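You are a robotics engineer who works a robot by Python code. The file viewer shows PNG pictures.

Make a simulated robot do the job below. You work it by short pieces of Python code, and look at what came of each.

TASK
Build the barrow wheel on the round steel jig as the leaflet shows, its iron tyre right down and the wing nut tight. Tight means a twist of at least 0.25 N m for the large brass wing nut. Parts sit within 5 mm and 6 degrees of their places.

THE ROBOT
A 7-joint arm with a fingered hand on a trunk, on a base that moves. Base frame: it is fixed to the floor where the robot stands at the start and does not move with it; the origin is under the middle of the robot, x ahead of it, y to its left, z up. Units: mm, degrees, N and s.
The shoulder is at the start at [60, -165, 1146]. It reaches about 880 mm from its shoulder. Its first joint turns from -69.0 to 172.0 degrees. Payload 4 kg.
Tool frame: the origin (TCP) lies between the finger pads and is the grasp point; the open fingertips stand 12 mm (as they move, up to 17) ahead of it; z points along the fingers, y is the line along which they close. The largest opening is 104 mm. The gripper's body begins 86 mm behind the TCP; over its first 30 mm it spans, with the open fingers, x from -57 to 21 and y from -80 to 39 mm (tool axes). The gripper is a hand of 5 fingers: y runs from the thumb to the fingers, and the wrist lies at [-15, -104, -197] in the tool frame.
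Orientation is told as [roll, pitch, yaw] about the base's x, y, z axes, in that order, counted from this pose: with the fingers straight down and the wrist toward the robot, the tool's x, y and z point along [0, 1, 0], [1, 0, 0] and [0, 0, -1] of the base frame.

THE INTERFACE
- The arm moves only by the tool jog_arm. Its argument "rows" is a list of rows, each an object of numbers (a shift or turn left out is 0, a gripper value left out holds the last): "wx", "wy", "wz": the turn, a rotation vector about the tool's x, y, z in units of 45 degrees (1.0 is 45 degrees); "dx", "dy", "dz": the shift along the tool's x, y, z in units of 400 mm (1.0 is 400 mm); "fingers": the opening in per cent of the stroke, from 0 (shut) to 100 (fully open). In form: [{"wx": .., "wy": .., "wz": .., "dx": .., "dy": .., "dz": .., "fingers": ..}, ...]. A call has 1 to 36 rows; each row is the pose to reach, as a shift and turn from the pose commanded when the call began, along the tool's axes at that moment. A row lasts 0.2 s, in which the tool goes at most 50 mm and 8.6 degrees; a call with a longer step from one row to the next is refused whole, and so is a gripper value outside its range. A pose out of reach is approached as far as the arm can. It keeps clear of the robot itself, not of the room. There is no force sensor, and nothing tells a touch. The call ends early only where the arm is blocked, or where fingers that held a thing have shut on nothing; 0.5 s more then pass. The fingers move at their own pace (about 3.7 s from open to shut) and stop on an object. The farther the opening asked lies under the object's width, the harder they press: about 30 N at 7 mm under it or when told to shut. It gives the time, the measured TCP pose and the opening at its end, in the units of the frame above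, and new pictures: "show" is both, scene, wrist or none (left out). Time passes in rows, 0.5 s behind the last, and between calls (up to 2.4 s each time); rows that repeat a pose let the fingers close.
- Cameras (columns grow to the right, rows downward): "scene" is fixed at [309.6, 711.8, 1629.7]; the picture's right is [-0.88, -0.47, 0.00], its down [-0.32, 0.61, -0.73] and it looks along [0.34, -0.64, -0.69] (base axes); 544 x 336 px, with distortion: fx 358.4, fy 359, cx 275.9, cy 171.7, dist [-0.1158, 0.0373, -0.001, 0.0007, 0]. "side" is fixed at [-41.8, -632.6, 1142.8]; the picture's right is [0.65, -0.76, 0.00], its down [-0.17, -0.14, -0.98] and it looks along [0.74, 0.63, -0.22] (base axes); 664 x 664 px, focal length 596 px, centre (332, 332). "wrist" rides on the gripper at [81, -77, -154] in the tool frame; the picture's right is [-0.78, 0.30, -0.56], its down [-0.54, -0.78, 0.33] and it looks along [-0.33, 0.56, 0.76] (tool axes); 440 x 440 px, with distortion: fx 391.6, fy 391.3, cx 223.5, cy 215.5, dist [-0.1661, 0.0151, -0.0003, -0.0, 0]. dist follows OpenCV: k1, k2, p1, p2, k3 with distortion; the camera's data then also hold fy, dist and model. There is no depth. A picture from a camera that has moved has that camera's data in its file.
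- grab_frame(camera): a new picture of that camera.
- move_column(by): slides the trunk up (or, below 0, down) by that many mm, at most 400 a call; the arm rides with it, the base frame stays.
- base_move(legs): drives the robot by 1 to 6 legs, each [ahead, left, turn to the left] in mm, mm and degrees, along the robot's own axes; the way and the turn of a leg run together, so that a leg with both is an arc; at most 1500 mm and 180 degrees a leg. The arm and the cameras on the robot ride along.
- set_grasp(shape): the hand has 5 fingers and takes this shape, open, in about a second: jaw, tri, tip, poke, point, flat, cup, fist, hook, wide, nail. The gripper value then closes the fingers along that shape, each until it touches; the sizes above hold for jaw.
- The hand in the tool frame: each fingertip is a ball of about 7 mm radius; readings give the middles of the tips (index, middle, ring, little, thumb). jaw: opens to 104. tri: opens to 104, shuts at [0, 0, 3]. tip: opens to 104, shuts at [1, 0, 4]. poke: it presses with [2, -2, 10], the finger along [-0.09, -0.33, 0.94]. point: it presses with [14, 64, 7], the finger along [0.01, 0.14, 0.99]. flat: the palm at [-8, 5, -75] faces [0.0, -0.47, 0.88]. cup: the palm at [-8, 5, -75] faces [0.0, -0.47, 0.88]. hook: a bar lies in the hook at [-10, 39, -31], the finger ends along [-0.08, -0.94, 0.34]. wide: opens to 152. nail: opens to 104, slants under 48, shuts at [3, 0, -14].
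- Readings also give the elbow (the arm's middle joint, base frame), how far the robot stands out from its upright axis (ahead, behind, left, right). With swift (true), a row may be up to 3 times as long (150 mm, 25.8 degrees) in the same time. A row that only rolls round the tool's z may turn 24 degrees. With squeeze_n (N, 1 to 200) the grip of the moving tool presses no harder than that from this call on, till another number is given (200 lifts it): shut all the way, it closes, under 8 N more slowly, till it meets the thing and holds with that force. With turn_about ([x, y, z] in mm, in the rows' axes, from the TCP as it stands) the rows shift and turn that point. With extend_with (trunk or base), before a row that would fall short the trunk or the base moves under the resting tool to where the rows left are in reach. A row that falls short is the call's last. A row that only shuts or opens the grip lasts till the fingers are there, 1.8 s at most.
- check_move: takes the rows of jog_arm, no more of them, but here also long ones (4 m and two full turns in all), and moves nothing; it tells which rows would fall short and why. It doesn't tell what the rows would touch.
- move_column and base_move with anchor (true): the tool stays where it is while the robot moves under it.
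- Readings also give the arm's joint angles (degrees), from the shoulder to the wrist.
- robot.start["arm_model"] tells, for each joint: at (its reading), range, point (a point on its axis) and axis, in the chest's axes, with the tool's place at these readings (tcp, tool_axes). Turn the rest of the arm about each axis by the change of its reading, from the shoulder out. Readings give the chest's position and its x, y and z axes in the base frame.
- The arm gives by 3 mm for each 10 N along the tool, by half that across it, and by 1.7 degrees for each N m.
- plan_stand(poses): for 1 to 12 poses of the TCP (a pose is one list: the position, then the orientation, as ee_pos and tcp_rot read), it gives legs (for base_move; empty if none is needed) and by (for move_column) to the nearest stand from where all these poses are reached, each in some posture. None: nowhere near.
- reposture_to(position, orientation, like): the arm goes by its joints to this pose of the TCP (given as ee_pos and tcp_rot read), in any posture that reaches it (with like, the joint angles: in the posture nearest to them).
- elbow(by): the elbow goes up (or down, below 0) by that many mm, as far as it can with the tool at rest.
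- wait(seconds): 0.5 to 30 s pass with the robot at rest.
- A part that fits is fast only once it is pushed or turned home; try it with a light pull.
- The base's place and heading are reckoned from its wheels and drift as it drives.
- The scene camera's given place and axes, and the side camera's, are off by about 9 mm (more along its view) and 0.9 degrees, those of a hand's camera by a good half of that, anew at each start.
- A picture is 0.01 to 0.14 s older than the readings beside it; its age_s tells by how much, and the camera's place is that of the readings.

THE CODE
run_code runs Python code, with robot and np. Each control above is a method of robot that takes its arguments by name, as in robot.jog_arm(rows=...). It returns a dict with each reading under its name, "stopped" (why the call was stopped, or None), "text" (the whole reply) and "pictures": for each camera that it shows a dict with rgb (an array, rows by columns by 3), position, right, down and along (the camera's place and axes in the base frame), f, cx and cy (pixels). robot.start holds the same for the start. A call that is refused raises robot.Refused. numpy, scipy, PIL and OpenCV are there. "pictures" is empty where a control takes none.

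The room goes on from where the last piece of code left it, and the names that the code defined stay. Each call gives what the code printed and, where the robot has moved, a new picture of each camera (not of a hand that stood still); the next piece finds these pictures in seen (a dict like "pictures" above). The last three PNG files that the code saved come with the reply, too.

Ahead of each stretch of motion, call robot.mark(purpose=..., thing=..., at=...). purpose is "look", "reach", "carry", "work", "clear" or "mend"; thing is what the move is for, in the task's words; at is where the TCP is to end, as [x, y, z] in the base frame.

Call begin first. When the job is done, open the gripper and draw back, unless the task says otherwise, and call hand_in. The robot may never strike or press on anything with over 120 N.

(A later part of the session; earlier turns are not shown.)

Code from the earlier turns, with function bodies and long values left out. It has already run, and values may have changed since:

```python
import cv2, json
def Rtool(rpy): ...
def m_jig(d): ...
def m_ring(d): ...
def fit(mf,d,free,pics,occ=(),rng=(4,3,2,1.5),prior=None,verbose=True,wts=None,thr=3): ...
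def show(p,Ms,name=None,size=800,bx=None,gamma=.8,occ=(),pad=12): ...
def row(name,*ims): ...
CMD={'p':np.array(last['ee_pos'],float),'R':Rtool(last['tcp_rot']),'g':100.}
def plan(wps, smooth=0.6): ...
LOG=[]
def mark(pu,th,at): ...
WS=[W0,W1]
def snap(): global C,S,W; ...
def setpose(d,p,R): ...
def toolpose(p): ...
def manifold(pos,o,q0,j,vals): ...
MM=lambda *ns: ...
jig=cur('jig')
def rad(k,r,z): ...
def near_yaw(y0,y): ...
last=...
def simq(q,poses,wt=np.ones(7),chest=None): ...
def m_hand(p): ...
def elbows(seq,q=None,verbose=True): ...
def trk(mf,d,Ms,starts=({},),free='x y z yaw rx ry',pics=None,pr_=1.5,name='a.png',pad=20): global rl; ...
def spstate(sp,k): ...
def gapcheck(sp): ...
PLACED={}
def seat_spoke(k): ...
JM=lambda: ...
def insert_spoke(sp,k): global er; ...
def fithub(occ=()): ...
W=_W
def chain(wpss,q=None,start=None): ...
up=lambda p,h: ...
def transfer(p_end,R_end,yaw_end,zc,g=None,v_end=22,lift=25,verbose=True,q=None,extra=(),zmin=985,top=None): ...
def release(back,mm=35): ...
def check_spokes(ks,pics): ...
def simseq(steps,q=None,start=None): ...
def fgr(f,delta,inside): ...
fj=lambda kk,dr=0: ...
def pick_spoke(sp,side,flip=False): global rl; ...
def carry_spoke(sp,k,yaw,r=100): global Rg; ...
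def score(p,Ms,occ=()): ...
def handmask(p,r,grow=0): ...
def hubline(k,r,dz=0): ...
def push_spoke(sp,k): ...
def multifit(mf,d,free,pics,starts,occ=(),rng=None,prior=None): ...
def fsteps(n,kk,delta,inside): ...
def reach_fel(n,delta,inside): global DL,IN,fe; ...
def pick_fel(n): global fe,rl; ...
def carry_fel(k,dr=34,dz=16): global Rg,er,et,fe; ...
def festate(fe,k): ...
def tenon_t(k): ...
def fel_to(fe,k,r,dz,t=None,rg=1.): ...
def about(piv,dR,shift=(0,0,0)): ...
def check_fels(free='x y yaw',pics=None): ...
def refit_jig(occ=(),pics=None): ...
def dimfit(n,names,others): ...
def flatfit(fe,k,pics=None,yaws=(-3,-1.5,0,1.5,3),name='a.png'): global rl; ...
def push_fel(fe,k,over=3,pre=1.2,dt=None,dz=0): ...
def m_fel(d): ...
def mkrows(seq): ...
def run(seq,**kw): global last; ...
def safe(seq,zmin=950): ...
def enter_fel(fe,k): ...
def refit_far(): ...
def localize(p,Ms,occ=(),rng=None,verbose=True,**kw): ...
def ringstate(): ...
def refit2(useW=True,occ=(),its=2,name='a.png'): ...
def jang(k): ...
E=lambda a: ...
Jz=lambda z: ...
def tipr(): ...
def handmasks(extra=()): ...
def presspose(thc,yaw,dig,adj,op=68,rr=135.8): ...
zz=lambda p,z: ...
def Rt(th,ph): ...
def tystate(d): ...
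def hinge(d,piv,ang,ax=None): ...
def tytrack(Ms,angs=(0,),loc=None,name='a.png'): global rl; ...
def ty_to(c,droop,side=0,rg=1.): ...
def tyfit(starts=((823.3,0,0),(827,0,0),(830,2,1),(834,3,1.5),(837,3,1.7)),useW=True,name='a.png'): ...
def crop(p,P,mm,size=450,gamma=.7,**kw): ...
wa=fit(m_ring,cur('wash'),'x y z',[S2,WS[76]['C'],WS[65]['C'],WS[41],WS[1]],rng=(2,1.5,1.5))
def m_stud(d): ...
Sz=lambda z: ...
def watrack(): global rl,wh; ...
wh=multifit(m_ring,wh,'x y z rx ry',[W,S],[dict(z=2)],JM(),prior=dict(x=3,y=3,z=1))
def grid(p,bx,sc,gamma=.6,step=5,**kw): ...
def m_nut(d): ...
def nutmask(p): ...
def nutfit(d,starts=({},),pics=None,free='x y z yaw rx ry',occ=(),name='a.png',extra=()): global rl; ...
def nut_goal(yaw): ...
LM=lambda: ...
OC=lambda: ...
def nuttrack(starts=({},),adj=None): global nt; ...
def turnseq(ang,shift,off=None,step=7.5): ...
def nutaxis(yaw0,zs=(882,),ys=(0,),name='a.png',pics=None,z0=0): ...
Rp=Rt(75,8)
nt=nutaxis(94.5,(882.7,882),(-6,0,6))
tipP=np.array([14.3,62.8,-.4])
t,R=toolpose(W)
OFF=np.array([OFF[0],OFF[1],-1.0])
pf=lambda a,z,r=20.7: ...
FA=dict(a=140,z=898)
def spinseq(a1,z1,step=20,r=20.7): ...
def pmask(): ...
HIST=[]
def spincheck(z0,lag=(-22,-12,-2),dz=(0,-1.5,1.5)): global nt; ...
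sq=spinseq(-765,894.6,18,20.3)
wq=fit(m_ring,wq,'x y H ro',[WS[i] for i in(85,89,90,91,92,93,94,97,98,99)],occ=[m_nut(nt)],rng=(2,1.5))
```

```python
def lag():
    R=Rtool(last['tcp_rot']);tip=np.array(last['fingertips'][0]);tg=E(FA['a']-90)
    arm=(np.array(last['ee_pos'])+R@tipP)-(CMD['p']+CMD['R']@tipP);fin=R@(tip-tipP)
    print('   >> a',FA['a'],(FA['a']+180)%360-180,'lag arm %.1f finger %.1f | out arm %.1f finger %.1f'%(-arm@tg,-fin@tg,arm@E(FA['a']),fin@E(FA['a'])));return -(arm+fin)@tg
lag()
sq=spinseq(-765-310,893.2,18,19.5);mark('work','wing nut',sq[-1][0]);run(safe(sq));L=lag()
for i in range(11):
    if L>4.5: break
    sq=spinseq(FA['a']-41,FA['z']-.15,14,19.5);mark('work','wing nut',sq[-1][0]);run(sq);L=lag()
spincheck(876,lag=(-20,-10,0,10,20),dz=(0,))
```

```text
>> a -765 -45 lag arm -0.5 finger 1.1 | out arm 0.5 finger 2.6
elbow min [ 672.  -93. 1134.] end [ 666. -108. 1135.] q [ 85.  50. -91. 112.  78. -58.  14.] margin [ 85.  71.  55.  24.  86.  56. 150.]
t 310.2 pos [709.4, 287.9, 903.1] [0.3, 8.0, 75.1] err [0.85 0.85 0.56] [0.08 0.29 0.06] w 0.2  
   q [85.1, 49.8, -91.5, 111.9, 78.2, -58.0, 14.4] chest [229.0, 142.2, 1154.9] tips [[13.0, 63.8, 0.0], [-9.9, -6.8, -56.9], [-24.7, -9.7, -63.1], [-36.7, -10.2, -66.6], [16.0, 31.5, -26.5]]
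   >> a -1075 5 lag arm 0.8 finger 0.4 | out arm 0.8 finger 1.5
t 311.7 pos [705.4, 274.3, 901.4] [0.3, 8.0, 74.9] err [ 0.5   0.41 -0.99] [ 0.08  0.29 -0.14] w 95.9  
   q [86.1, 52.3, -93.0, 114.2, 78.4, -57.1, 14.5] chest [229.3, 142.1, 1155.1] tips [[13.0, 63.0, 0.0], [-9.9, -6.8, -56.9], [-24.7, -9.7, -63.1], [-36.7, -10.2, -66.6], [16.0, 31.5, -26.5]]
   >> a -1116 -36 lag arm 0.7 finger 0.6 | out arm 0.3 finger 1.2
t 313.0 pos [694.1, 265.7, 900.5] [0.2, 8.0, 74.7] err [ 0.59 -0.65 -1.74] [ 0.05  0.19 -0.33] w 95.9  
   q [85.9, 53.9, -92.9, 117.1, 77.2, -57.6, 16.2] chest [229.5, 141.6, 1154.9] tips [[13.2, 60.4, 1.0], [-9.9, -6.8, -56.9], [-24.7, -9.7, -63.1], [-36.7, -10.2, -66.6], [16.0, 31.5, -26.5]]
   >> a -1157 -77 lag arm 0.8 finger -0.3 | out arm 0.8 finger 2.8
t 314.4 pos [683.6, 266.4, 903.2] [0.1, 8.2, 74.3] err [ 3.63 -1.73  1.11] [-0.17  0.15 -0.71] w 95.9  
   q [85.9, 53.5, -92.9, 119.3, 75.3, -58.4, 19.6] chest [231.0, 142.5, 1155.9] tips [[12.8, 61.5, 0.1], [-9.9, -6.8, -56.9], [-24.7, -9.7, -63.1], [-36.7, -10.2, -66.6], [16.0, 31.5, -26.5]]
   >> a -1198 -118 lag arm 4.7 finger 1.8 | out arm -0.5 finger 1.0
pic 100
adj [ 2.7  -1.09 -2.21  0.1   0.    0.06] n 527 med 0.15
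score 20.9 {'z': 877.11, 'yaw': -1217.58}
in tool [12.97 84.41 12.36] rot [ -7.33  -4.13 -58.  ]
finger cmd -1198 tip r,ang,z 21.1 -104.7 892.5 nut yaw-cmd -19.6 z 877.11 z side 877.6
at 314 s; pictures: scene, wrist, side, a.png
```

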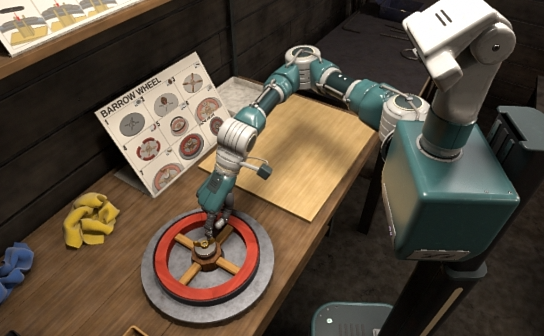

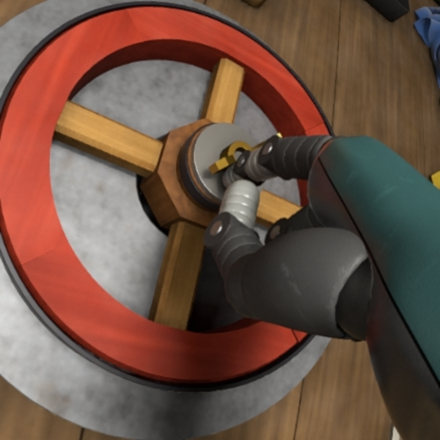

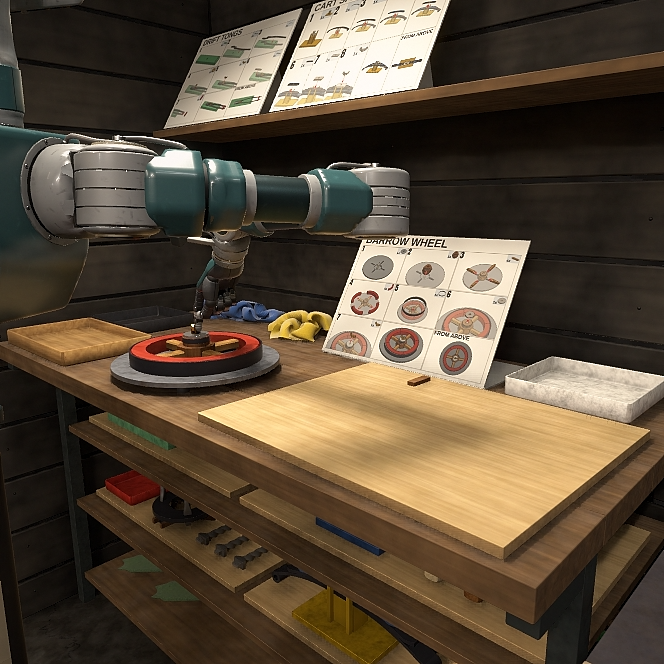

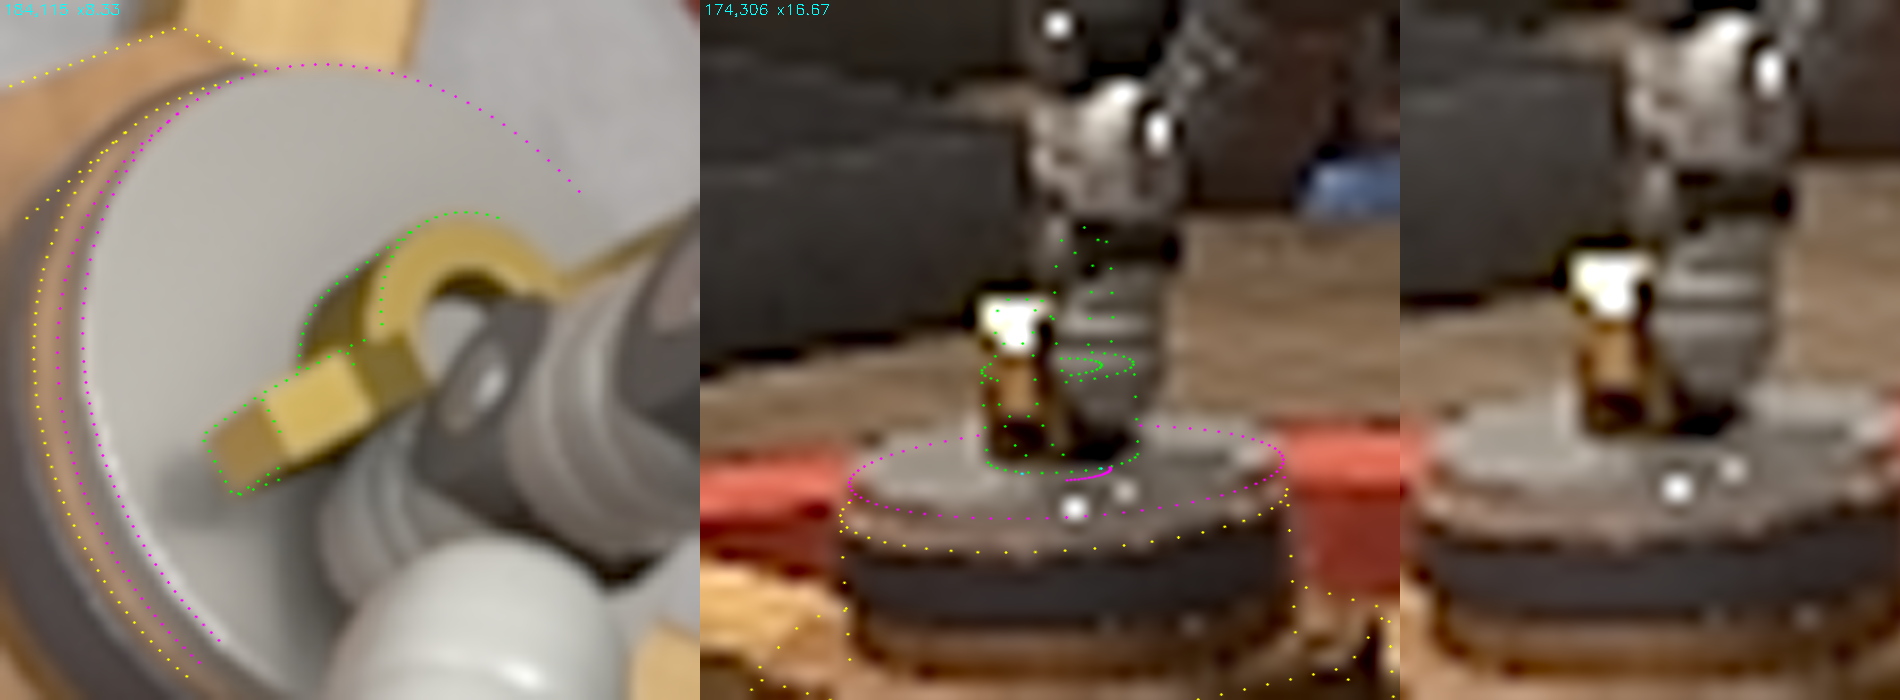

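```python
def tightcheck():
    global nt
    snap();pmask();W['adj']=WS[-2]['adj'].copy();localize(W,LM(),OC()+[m_nut(nt)],rng=(5,3,2,1.5))
    nt=nutaxis(nt['yaw'],[876.2],(0,-5,-10,-15,-20),pics=[S]);t,R=toolpose(W);v=t+R@(np.array(last['fingertips'][0])+[0,2.5,0])-Sz(0)
    e=np.array(last['ee_pos'])-CMD['p'];n=E(nt['yaw']-90)
    print('nut yaw %.1f z %.2f | tip along %.1f lateral %.1f h %.1f | give normal %.1f radial %.1f'%((nt['yaw']+180)%360-180,nt['z'],v@E(nt['yaw']),-v@n,v[2]-nt['z'],-e@n,e@E(nt['yaw'])))
p1=CMD['p']+E(nt['yaw']-90-3)*5+E(nt['yaw'])*1.5;mark('work','wing nut',p1)
run(safe(plan([(p1,None,None,1.5)],0)));tightcheck()
```

```text
elbow min [ 659. -126. 1138.] end [ 659. -126. 1138.] q [ 86.  54. -93. 120.  75. -58.  20.] margin [ 84.  77.  54.  24.  88.  57. 152.]
t 315.5 pos [677.9, 268.9, 902.0] [0.1, 8.2, 74.3] err [ 2.21 -2.08 -0.09] [-0.17  0.15 -0.71] w 95.9  
   q [85.8, 53.1, -92.9, 119.9, 74.6, -58.6, 20.8] chest [230.3, 140.1, 1155.6] tips [[14.9, 60.9, -0.8], [-9.9, -6.8, -56.9], [-24.7, -9.7, -63.1], [-36.7, -10.2, -66.6], [16.0, 31.5, -26.5]]
pic 101
adj [ 1.02 -1.03 -0.33  0.04 -0.05  0.12] n 506 med 0.16
score 23.7 {'z': 877.35, 'yaw': -1235.86}
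in tool [ 8.35 84.1  11.9 ] rot [ -7.68  -2.85 -39.85]
nut yaw -155.9 z 877.35 | tip along 17.0 lateral 10.4 h 15.5 | give normal 2.8 radial -1.2
at 316 s; pictures: scene, wrist, side, a.png
```

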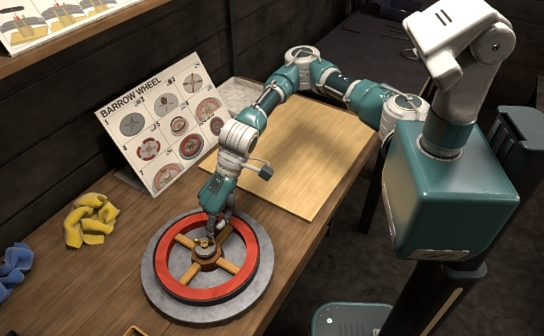

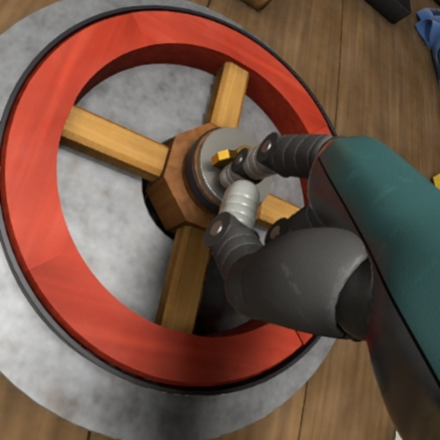

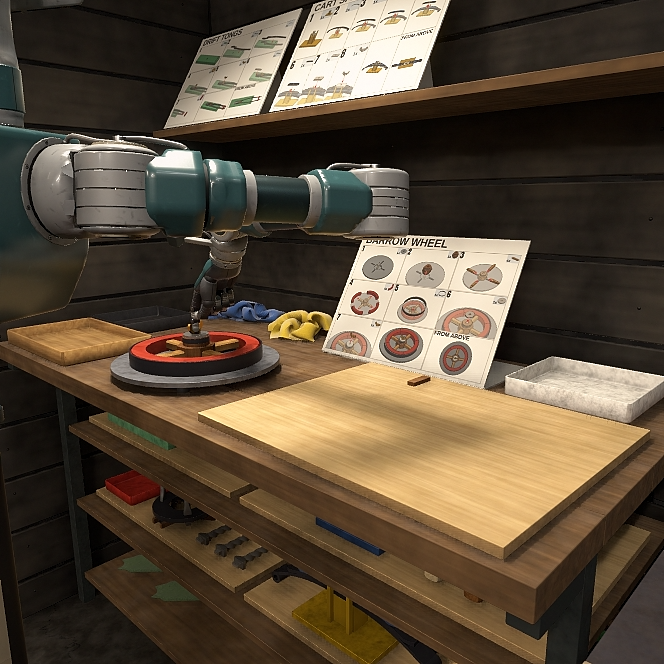

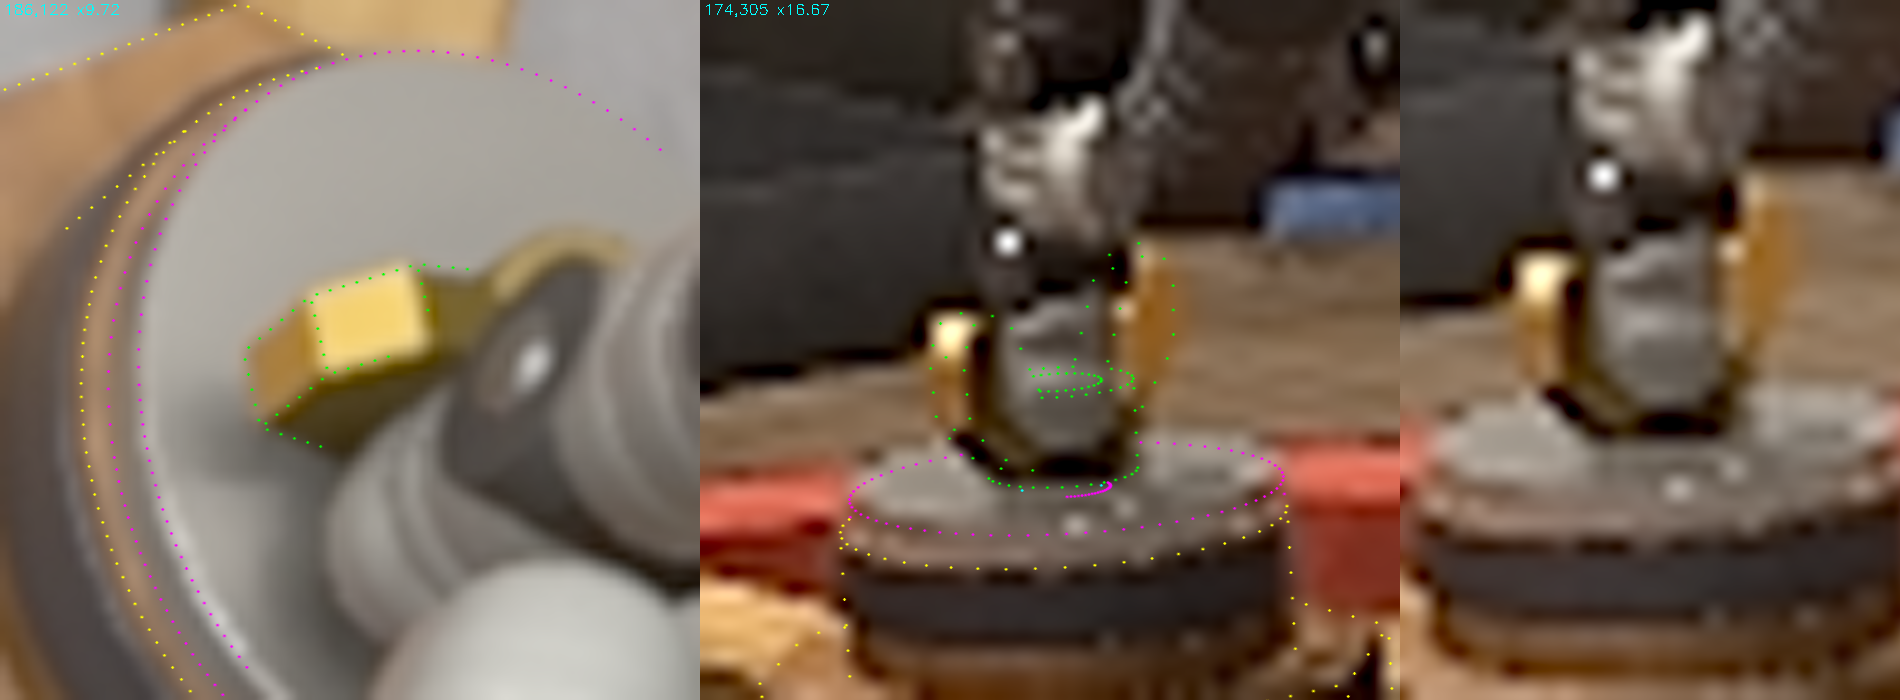

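```python
v=CMD['p']-pf(0,0,0);a=np.degrees(np.arctan2(v[1],v[0]));print(a,np.hypot(*v[:2]));FA['a']=a-1080
for i in range(2):
    sq=spinseq(FA['a']-22,FA['z']-.1,8,21);mark('work','wing nut',sq[-1][0]);run(sq);L=lag();nt['yaw']-=10;tightcheck()
    if L>8: break
```

```text
-133.08469175243314 19.671451892094908
t 316.6 pos [673.6, 271.9, 901.0] [0.0, 8.0, 74.3] err [ 3.52 -4.6  -0.99] [-0.  -0.  -0.7] w 95.9  
   q [85.6, 52.3, -92.8, 120.4, 73.7, -58.9, 22.3] chest [230.9, 139.5, 1156.1] tips [[13.0, 59.8, 1.4], [-9.9, -6.8, -56.9], [-24.7, -9.7, -63.1], [-36.7, -10.2, -66.6], [16.0, 31.5, -26.5]]
   >> a -1235.0846917524332 -155.08469175243317 lag arm 6.0 finger 3.3 | out arm -1.9 finger 1.1
pic 102
adj [ 1.71 -0.07 -0.7   0.07  0.01  0.13] n 497 med 0.16
score 18.9 {'z': 877.19, 'yaw': -1249.44}
in tool [ 2.26 81.46 13.  ] rot [ -7.73  -1.81 -26.29]
nut yaw -169.4 z 877.19 | tip along 17.2 lateral 11.0 h 14.1 | give normal 5.2 radial -2.6
at 317 s; pictures: scene, wrist, side, a.png
```

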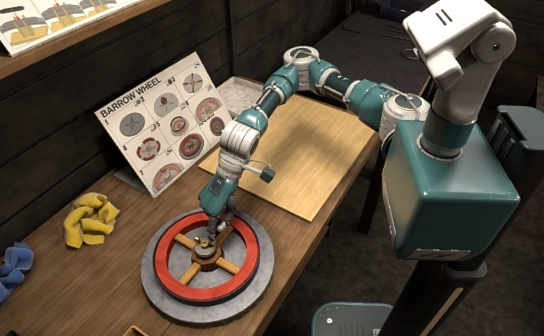

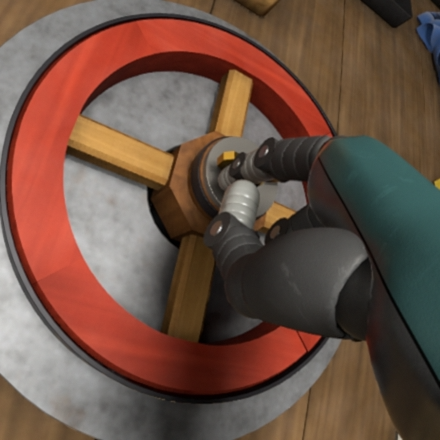

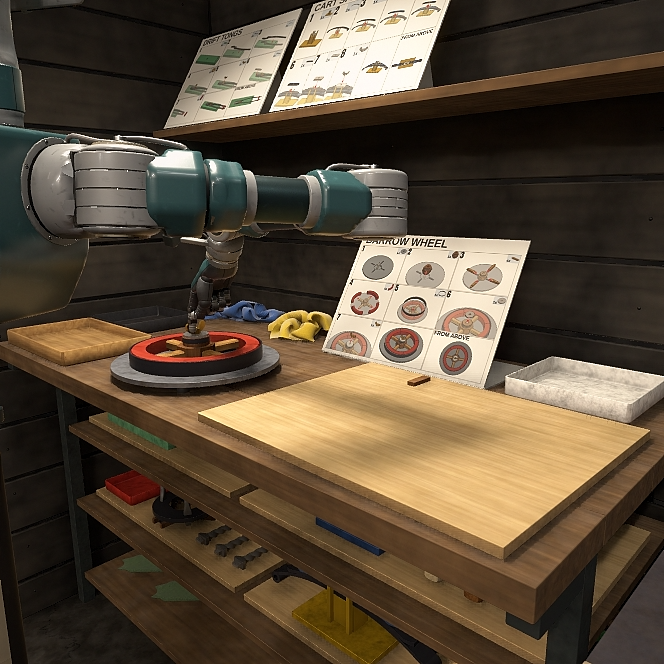

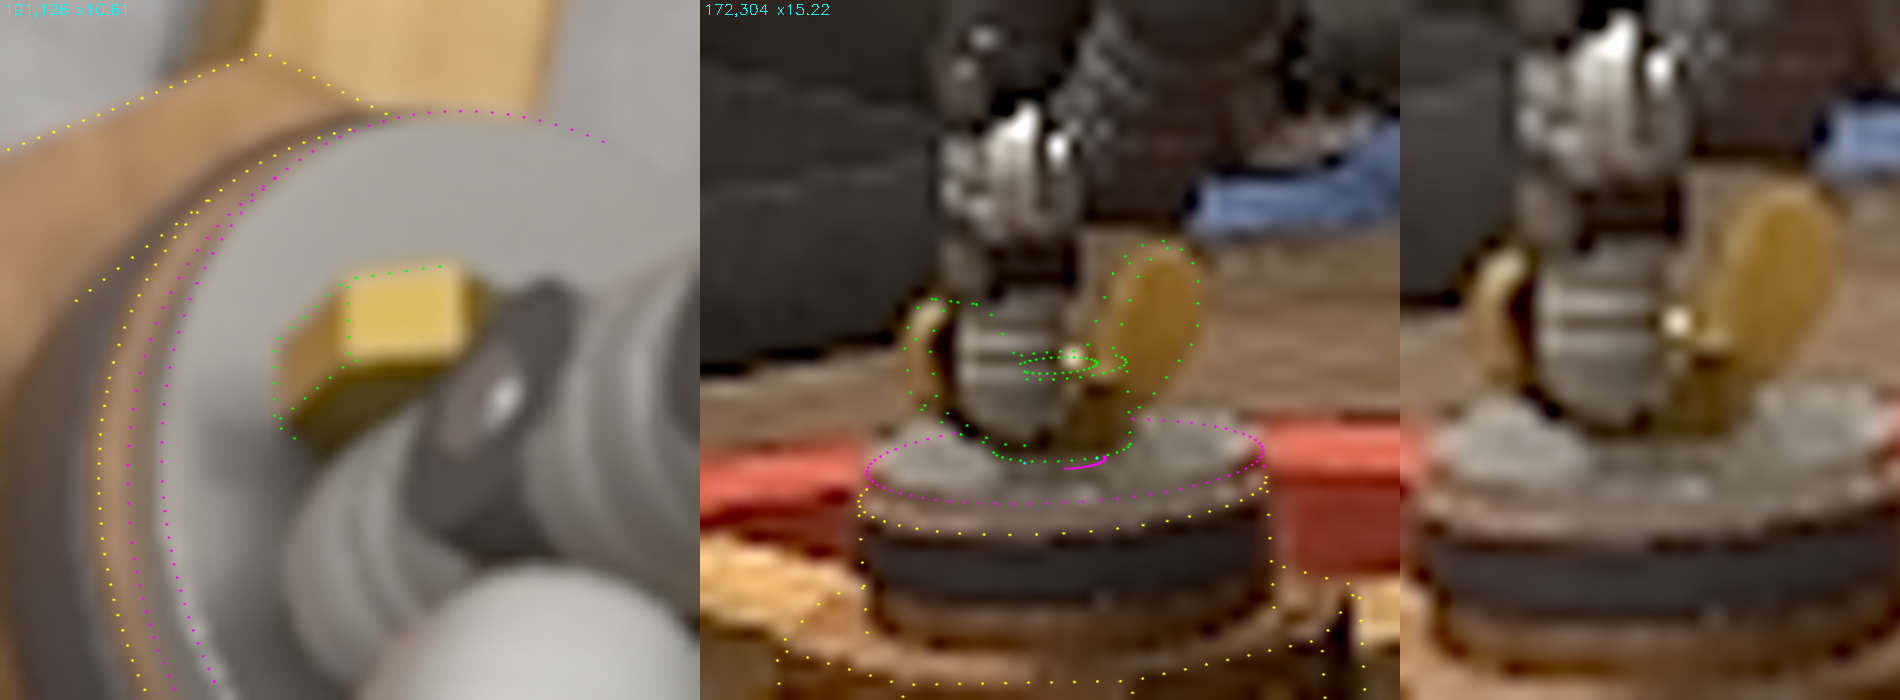

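```python
p1=CMD['p']+E(nt['yaw']-90-6)*6;mark('work','wing nut',p1)
run(safe(plan([(p1,None,None,1.5)],0)));tightcheck()
```

```text
elbow min [ 666. -115. 1136.] end [ 666. -115. 1136.] q [ 86.  51. -93. 120.  74. -59.  22.] margin [ 84.  74.  54.  24.  90.  56. 150.]
t 317.9 pos [673.0, 276.5, 902.0] [0.1, 8.1, 74.3] err [ 3.4  -5.98  0.01] [-0.07  0.12 -0.71] w 95.9  
   q [85.6, 51.4, -92.7, 119.8, 73.7, -59.0, 22.5] chest [229.9, 137.9, 1157.1] tips [[12.4, 59.1, 0.5], [-9.9, -6.8, -56.9], [-24.7, -9.7, -63.1], [-36.7, -10.2, -66.6], [16.0, 31.5, -26.5]]
pic 103
adj [ 1.84  0.69 -1.03  0.1  -0.05  0.16] n 496 med 0.14
score 20.7 {'z': 876.97, 'yaw': -1267.81}
in tool [ 0.43 77.56 14.01] rot [-7.84 -0.57 -7.73]
nut yaw 172.2 z 876.97 | tip along 13.6 lateral 12.4 h 15.6 | give normal 5.5 radial -4.2
at 318 s; pictures: scene, wrist, side, a.png
```

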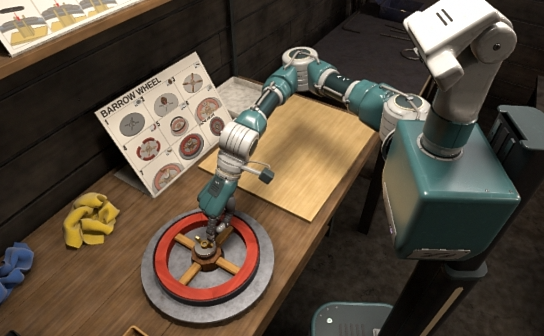

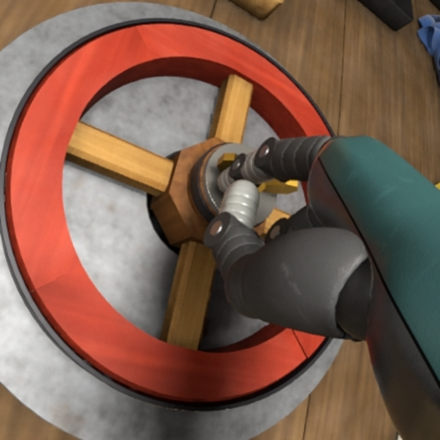

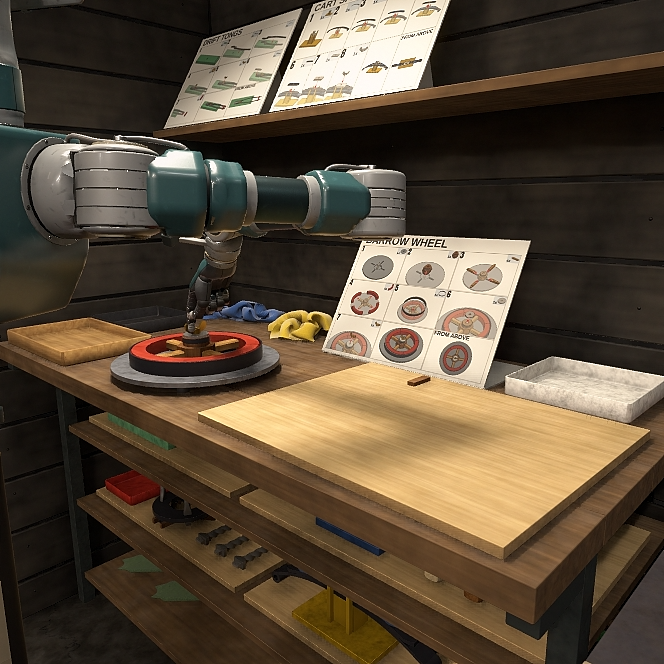

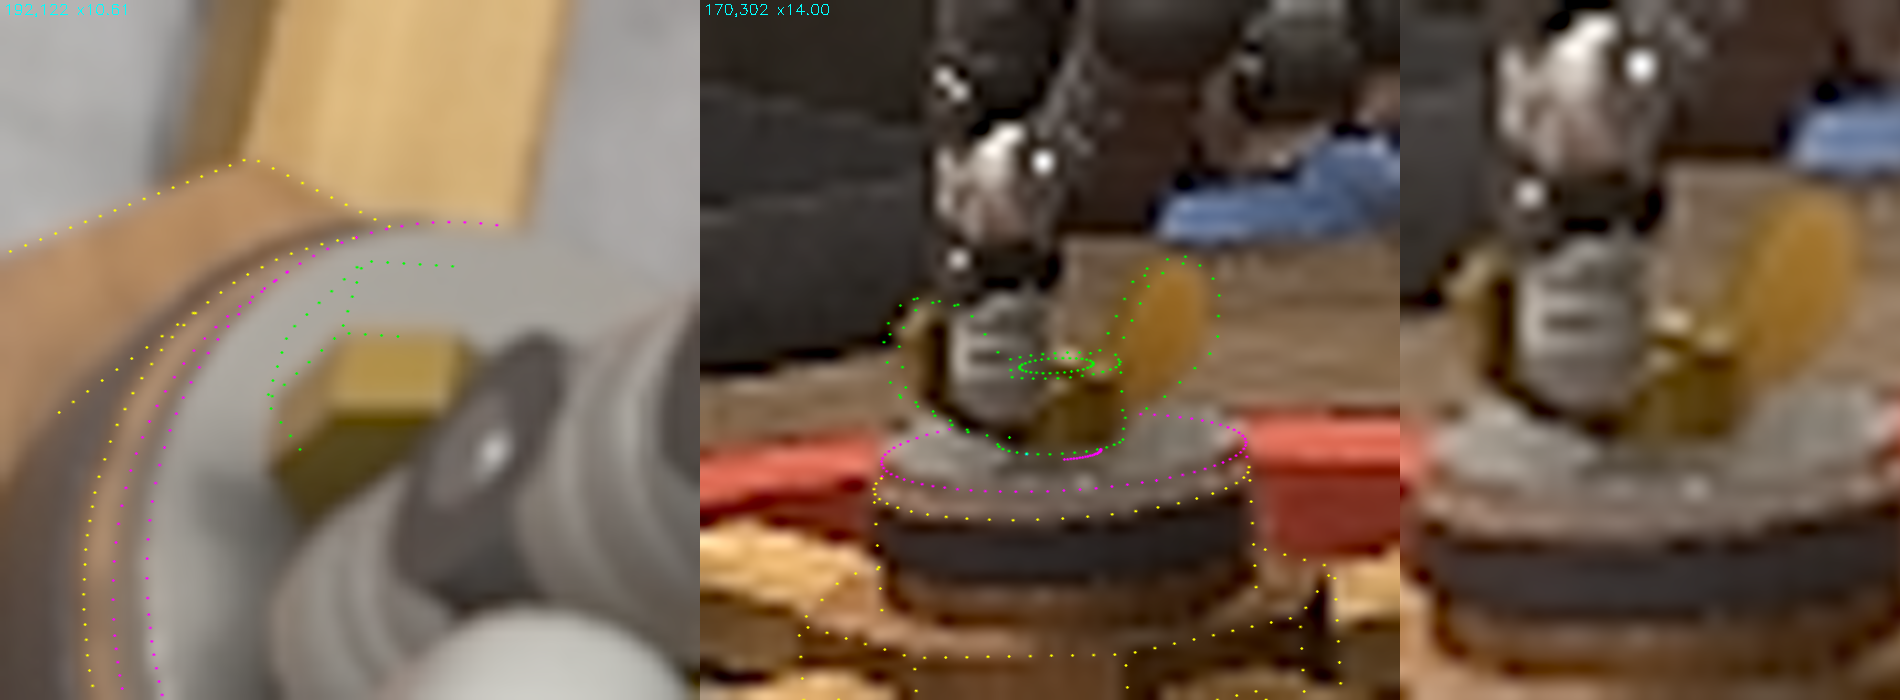

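```python
for p,R,r in LOG[-36:]:
    ax=np.array(r['chest axes']);print(r['time'],'err',(np.array(r['ee_pos'])-p).round(1),'chest',r['chest position'],'tilt mrad',(ax[2,:2]*1000).round(1),'yaw',round(np.degrees(np.arctan2(ax[0,1],ax[0,0])),2),r['robot x, y, heading'])
oc=MM('hubJ')+list(PLACED.values())
for i in(85,97,99,102,103): fit(m_jig,jig,'x y',[WS[i]['S'],WS[i]['C']],oc,rng=(2,1.5))
Wn=nutmask(W);Wn['mask']=W['mask']&~(cv2.dilate(((W['rgb'][...,2]<.42*W['rgb'][...,0])&(W['rgb'][...,1]>.68*W['rgb'][...,0])).astype(np.uint8),np.ones((4,4)))>0)
nt=fit(m_nut,dict(nt,yaw=183,z=876.2),'z yaw',[Wn,S],rng=(2,1.5));show(Wn,[m_nut(nt)],'a.png',size=700);
```

```text
228.9 err [-1.7 -0.8 -1.3] chest [231.0, 140.6, 1165.5] tilt mrad [ 3.5 -2.4] yaw 24.91 [226.6, 142.8, 25.0]
233.6 err [ 0.3 -0.  -0.5] chest [230.0, 144.6, 1156.0] tilt mrad [4.  0.9] yaw 24.91 [226.6, 142.8, 25.0]
235.5 err [-0.1 -0.4 -1.7] chest [229.9, 144.6, 1155.9] tilt mrad [4.  0.9] yaw 24.91 [226.6, 142.8, 25.0]
237.4 err [ 0.  -0.4 -0.5] chest [230.0, 144.5, 1155.9] tilt mrad [4.1 0.8] yaw 24.92 [226.6, 142.8, 25.0]
239.1 err [-0.1 -1.2 -0.3] chest [229.5, 143.6, 1155.4] tilt mrad [3.4 0.6] yaw 24.9 [226.6, 142.8, 25.0]
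244.1 err [-0.  -0.5 -1.3] chest [230.0, 139.0, 1155.9] tilt mrad [ 3.4 -3.2] yaw 24.91 [226.6, 142.8, 25.0]
245.8 err [0.2 0.4 1.8] chest [230.0, 139.1, 1156.2] tilt mrad [ 3.4 -3.2] yaw 24.91 [226.6, 142.8, 25.0]
247.5 err [0.2 0.1 1.7] chest [229.9, 139.1, 1156.2] tilt mrad [ 3.4 -3.2] yaw 24.91 [226.6, 142.8, 25.0]
251.7 err [-0.8  0.6  1.1] chest [230.3, 142.4, 1155.3] tilt mrad [ 3.4 -1. ] yaw 24.91 [226.6, 142.8, 25.0]
253.8 err [ 0.9  0.1 -1.2] chest [230.2, 142.3, 1155.4] tilt mrad [ 3.4 -1.1] yaw 24.91 [226.6, 142.8, 25.0]
255.0 err [ 2.1 -0.4  5. ] chest [229.2, 142.1, 1155.8] tilt mrad [ 2.3 -1.6] yaw 24.91 [226.6, 142.8, 25.0]
256.5 err [ 0.7 -0.8  0.5] chest [230.0, 142.9, 1157.3] tilt mrad [ 3.3 -1. ] yaw 24.92 [226.6, 142.8, 25.0]
262.5 err [-0.3  0.7  0.4] chest [229.2, 137.3, 1157.0] tilt mrad [ 3. -4.] yaw 24.91 [226.6, 142.8, 25.0]
263.9 err [ 0.8 -1.6  2.3] chest [229.1, 138.4, 1157.5] tilt mrad [ 2.2 -3.3] yaw 24.91 [226.6, 142.8, 25.0]
265.6 err [0.4 1.8 2.9] chest [228.1, 140.4, 1156.6] tilt mrad [ 1.6 -2.3] yaw 24.91 [226.6, 142.8, 25.0]
267.1 err [ 1.3  0.5 -0.6] chest [229.5, 138.0, 1155.7] tilt mrad [ 3.1 -4. ] yaw 24.91 [226.6, 142.7, 25.0]
274.7 err [-0.5  1.3 -1.3] chest [231.1, 142.4, 1156.3] tilt mrad [ 3.7 -0.6] yaw 24.91 [226.6, 142.8, 25.0]
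276.4 err [-0.2 -0.6  0.1] chest [231.1, 142.4, 1156.3] tilt mrad [ 3.7 -0.6] yaw 24.91 [226.6, 142.8, 25.0]
278.1 err [-1.  -0.5  1.4] chest [228.3, 141.8, 1156.9] tilt mrad [ 3.1 -1. ] yaw 24.91 [226.6, 142.7, 25.0]
280.6 err [-0.3  0.7  0.1] chest [227.8, 141.3, 1156.5] tilt mrad [ 2.6 -1.5] yaw 24.91 [226.6, 142.8, 25.0]
283.7 err [-0.2 -0.1  1.6] chest [227.8, 142.1, 1156.9] tilt mrad [ 2.6 -0.7] yaw 24.9 [226.6, 142.8, 25.0]
284.5 err [-1.1  0.7 -1.9] chest [229.3, 143.4, 1156.3] tilt mrad [ 3.2 -0.3] yaw 24.92 [226.6, 142.8, 25.0]
285.1 err [-1.   0.9 -3.5] chest [229.7, 143.3, 1156.4] tilt mrad [ 3.6 -0.4] yaw 24.91 [226.6, 142.8, 25.0]
286.9 err [-2.1 -0.7 -0.9] chest [229.3, 143.5, 1155.8] tilt mrad [ 3.2 -0.2] yaw 24.91 [226.6, 142.8, 25.0]
290.3 err [ 0.6  0.  -1.7] chest [230.3, 142.3, 1157.1] tilt mrad [ 3.4 -1.1] yaw 24.91 [226.6, 142.8, 25.0]
293.4 err [-0.3  0.6  0.3] chest [230.2, 142.2, 1157.1] tilt mrad [ 3.3 -1.2] yaw 24.91 [226.6, 142.8, 25.0]
296.5 err [0.5 1.7 1. ] chest [229.9, 142.0, 1155.1] tilt mrad [ 3.5 -1. ] yaw 24.9 [226.7, 142.8, 25.0]
301.2 err [ 1.8  0.8 -1.1] chest [230.3, 141.3, 1157.6] tilt mrad [ 3.5 -1. ] yaw 24.91 [226.7, 142.8, 25.0]
305.8 err [-0.1 -0.7  0.7] chest [229.4, 141.9, 1155.4] tilt mrad [ 3.6 -1.1] yaw 24.9 [226.7, 142.8, 25.0]
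310.2 err [0.8 0.9 0.6] chest [229.0, 142.2, 1154.9] tilt mrad [ 3.3 -0.9] yaw 24.92 [226.7, 142.8, 25.0]
311.7 err [ 0.5  0.4 -1. ] chest [229.3, 142.1, 1155.1] tilt mrad [ 3.5 -0.9] yaw 24.91 [226.6, 142.8, 25.0]
313.0 err [ 0.6 -0.7 -1.7] chest [229.5, 141.6, 1154.9] tilt mrad [ 3.7 -1.3] yaw 24.9 [226.6, 142.8, 25.0]
314.4 err [ 3.6 -1.7  1.1] chest [231.0, 142.5, 1155.9] tilt mrad [ 4.3 -1.8] yaw 24.9 [226.7, 142.7, 25.0]
315.5 err [ 2.2 -2.1 -0.1] chest [230.3, 140.1, 1155.6] tilt mrad [ 4.4 -2.3] yaw 24.9 [226.6, 142.7, 25.0]
316.6 err [ 3.5 -4.6 -1. ] chest [230.9, 139.5, 1156.1] tilt mrad [ 4.1 -3. ] yaw 24.89 [226.6, 142.7, 25.0]
317.9 err [ 3.4 -6.   0. ] chest [229.9, 137.9, 1157.1] tilt mrad [ 3.7 -3.7] yaw 24.89 [226.6, 142.7, 25.0]
{'x': 693.66, 'y': 349.83} n 702 med 0.2
{'x': 693.64, 'y': 349.87} n 758 med 0.2
{'x': 693.67, 'y': 349.88} n 761 med 0.21
{'x': 693.7, 'y': 349.9} n 741 med 0.16
{'x': 693.67, 'y': 349.91} n 744 med 0.21
{'z': 876.12, 'yaw': 180.8} n 254 med 0.44
at 318 s; pictures: a.png
```

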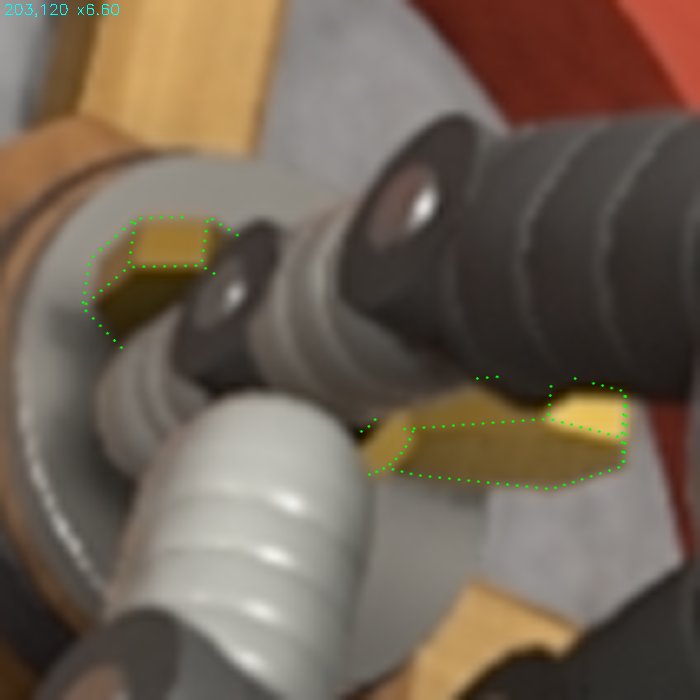

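```python
for p,R,r in LOG[-50:-36]:
    ax=np.array(r['chest axes']);print(r['time'],'err',(np.array(r['ee_pos'])-p).round(1),'tilt mrad',(ax[2,:2]*1000).round(1),r['fingertips'][1],r['fingertips'][4])
def tightcheck():
    global nt,TC
    snap();pmask();W['adj']=WS[-2]['adj'].copy();localize(W,LM(),OC()+[m_nut(nt)],rng=(5,3,2,1.5),verbose=False)
    Wn=nutmask(W);im=W['rgb'].astype(float);Wn['mask']=W['mask']&~(cv2.dilate(((im[...,2]<.42*im[...,0])&(im[...,1]>.68*im[...,0])).astype(np.uint8),np.ones((4,4)))>0)
    c=[fit(m_nut,dict(nt,yaw=nt['yaw']-a,z=876),'yaw',[Wn,S],rng=(2,1.5),verbose=False) for a in range(-4,30,4)]
    nt=max(c,key=lambda d:score(Wn,[m_nut(d)])+score(S,[m_nut(d)]))
    t,R=toolpose(W);v=t+R@(np.array(last['fingertips'][0])+[0,2.5,0])-Sz(0);e=np.array(last['ee_pos'])-CMD['p'];n=E(nt['yaw']-90);u=E(nt['yaw'])
    tl=np.r_[np.array(last['chest axes'])[2,:2]*1000-[3.35,-1.2],0];TC=dict(al=v@u,tn=-tl@n,tr=tl@u)
    print('nut yaw %.1f | tip along %.1f lateral %.1f h %.1f | give normal %.1f radial %.1f | tilt normal %.2f radial %.2f -> twist %.2f .. %.2f'%(nt['yaw'],v@u,-v@n,v[2]-nt['z'],-e@n,e@u,-tl@n,tl@u,-tl@n*2.9*(v@u)/1e3,-tl@n*8*(v@u)/1e3))
    row('a.png',show(Wn,[m_nut(nt)],size=700,pad=20),show({k:v for k,v in S.items() if k!='mask'},[m_nut(nt)],size=700,pad=14))
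n=E(nt['yaw']-90);u=E(nt['yaw']);p0=CMD['p'];pa=p0-n*11.5+u*3.5;pb=pa+n*17+u*2;mark('work','wing nut',pb)
run(safe(plan([(p0-n*10,None,None,5),(pa,None,None,3),(pb,None,None,2.5)],0)));tightcheck()
```

```text
194.7 err [ 1.  -0.1  0.3] tilt mrad [ 4.1 -0.5] [-9.5, 18.7, 4.1] [0.5, -20.1, 2.1]
196.4 err [ 0.6 -1.7 -0.4] tilt mrad [ 4.7 -0.6] [-10.4, 18.5, 3.6] [2.4, -20.2, 2.0]
198.2 err [-0.5  0.2 -1.3] tilt mrad [ 4.  -0.6] [-9.1, 29.9, 3.3] [0.2, -31.6, 3.3]
201.9 err [-1.3  0.5 -0.9] tilt mrad [ 3.3 -0.1] [-8.7, 34.3, 3.7] [0.1, -34.6, 3.6]
203.3 err [ 0.1  0.6 -0.6] tilt mrad [ 3.3 -0.1] [-8.7, 34.3, 3.7] [0.1, -34.6, 3.6]
206.4 err [-1.1  0.3 -0.1] tilt mrad [ 3.  -0.8] [-8.5, 43.0, 4.0] [-0.1, -42.6, 3.1]
210.3 err [ 1.8 -0.5 -0.4] tilt mrad [4.4 0. ] [-9.1, 40.6, 4.5] [-1.1, -46.5, 2.8]
214.4 err [ 0.8 -2.   0.7] tilt mrad [ 3.3 -1.9] [-9.1, 40.6, 4.5] [0.3, -43.6, 2.9]
217.3 err [-0.6 -0.6 -0.2] tilt mrad [ 2.9 -2.4] [-8.9, 13.3, 3.6] [0.2, -12.8, 2.1]
218.8 err [-1.1  0.3  1.3] tilt mrad [ 2.9 -2.3] [-9.3, 15.4, 4.2] [0.2, -15.3, 2.4]
220.3 err [-0.8 -0.   1.5] tilt mrad [ 2.9 -2.7] [-9.8, 3.9, 1.8] [-0.6, -9.0, 1.4]
222.2 err [0.9 0.1 0.6] tilt mrad [ 3.5 -2.4] [-9.0, 5.5, 3.1] [-0.3, -11.1, 3.1]
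224.3 err [ 0.  -0.3 -0.7] tilt mrad [ 2.8 -2.5] [-8.2, 8.6, 2.4] [0.9, -12.2, 2.1]
226.2 err [-1.  -1.1 -0.1] tilt mrad [ 2.7 -2.1] [-8.3, 4.2, 2.8] [-0.2, -7.8, 1.9]
elbow min [ 667. -109. 1136.] end [ 667. -109. 1136.] q [ 85.  50. -93. 120.  73. -59.  24.] margin [ 85.  73.  54.  23.  90.  56. 148.]
t 320.6 pos [665.3, 281.4, 900.9] [0.1, 8.4, 74.4] err [ 1.27 -6.51 -1.09] [-0.36  0.2  -0.61] w 95.9  
   q [85.2, 50.1, -92.5, 120.3, 72.7, -60.0, 24.4] chest [230.2, 137.8, 1155.9] tips [[14.3, 57.1, 2.2], [-9.9, -6.8, -56.9], [-24.7, -9.7, -63.1], [-36.7, -10.2, -66.6], [16.0, 31.5, -26.5]]
pic 104
nut yaw 171.8 | tip along 23.7 lateral 10.5 h 13.6 | give normal 6.3 radial -2.2 | tilt normal 3.02 radial -0.79 -> twist 0.21 .. 0.57
at 321 s; pictures: scene, wrist, side, a.png
```

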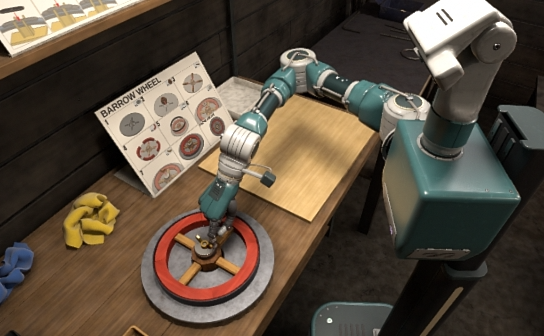

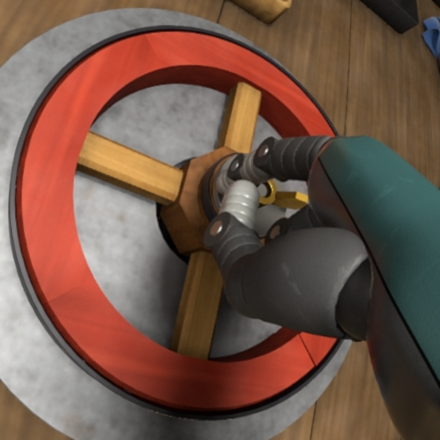

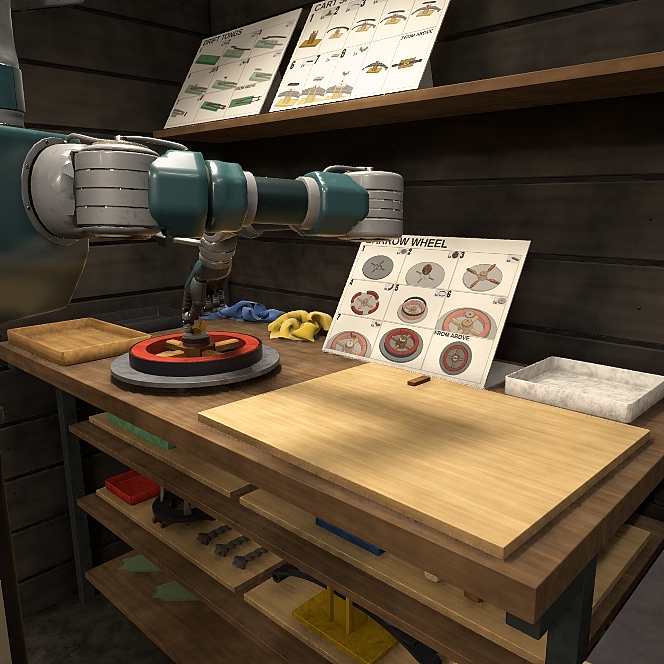

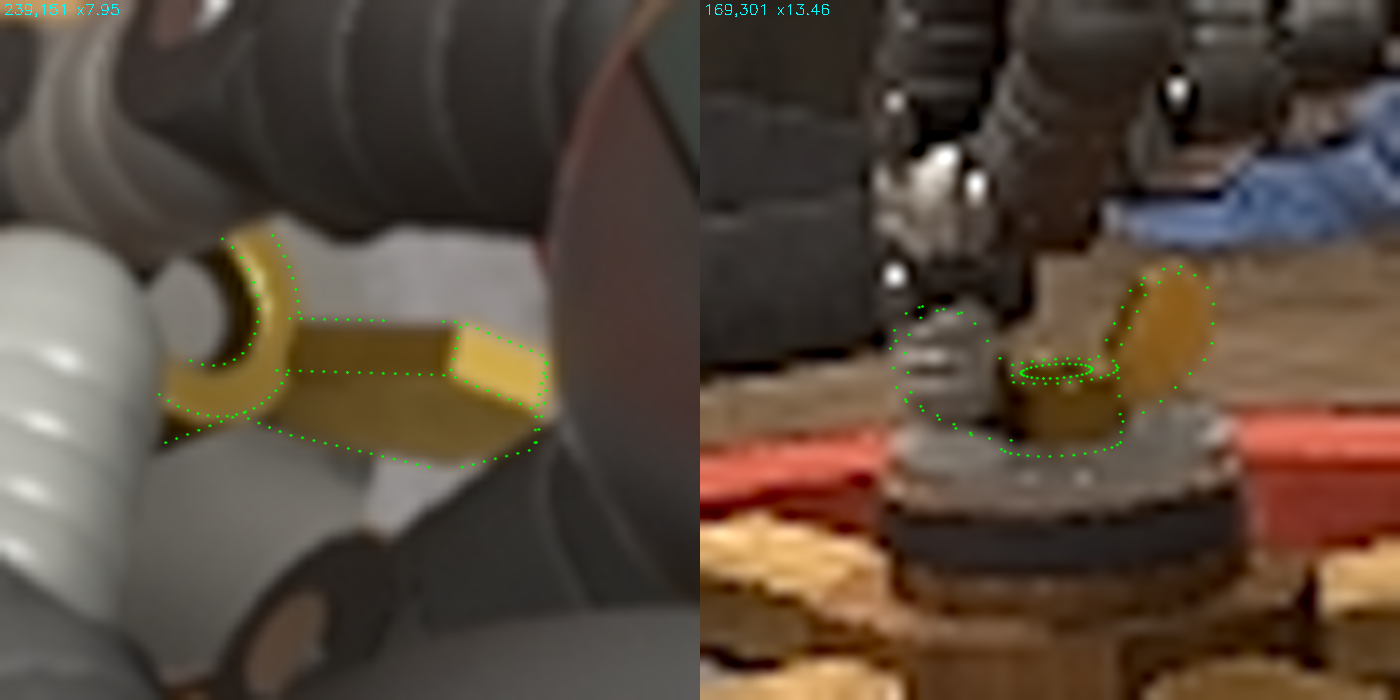

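```python
n=E(nt['yaw']-90);u=E(nt['yaw']);pb=CMD['p']+n*9-u*2.3;mark('work','wing nut',pb)
run(safe(plan([(pb,None,None,1.8)],0)));tightcheck()
```

```text
elbow min [ 671. -101. 1134.] end [ 671. -101. 1134.] q [ 85.  48. -92. 118.  73. -59.  23.] margin [ 85.  71.  55.  24.  91.  56. 148.]
t 322.3 pos [666.2, 287.6, 901.1] [0.2, 8.5, 74.9] err [-1.38 -8.89 -0.89] [-0.43  0.32 -0.13] w 95.9  
   q [85.2, 48.8, -92.3, 118.7, 73.5, -60.0, 23.3] chest [228.0, 135.7, 1155.7] tips [[14.7, 54.9, 1.6], [-9.9, -6.8, -56.9], [-24.7, -9.7, -63.1], [-36.7, -10.2, -66.6], [16.0, 31.5, -26.5]]
pic 105
nut yaw 160.7 | tip along 22.3 lateral 11.6 h 14.7 | give normal 8.8 radial -1.6 | tilt normal 4.81 radial -0.78 -> twist 0.31 .. 0.86
at 322 s; pictures: scene, wrist, side, a.png
```

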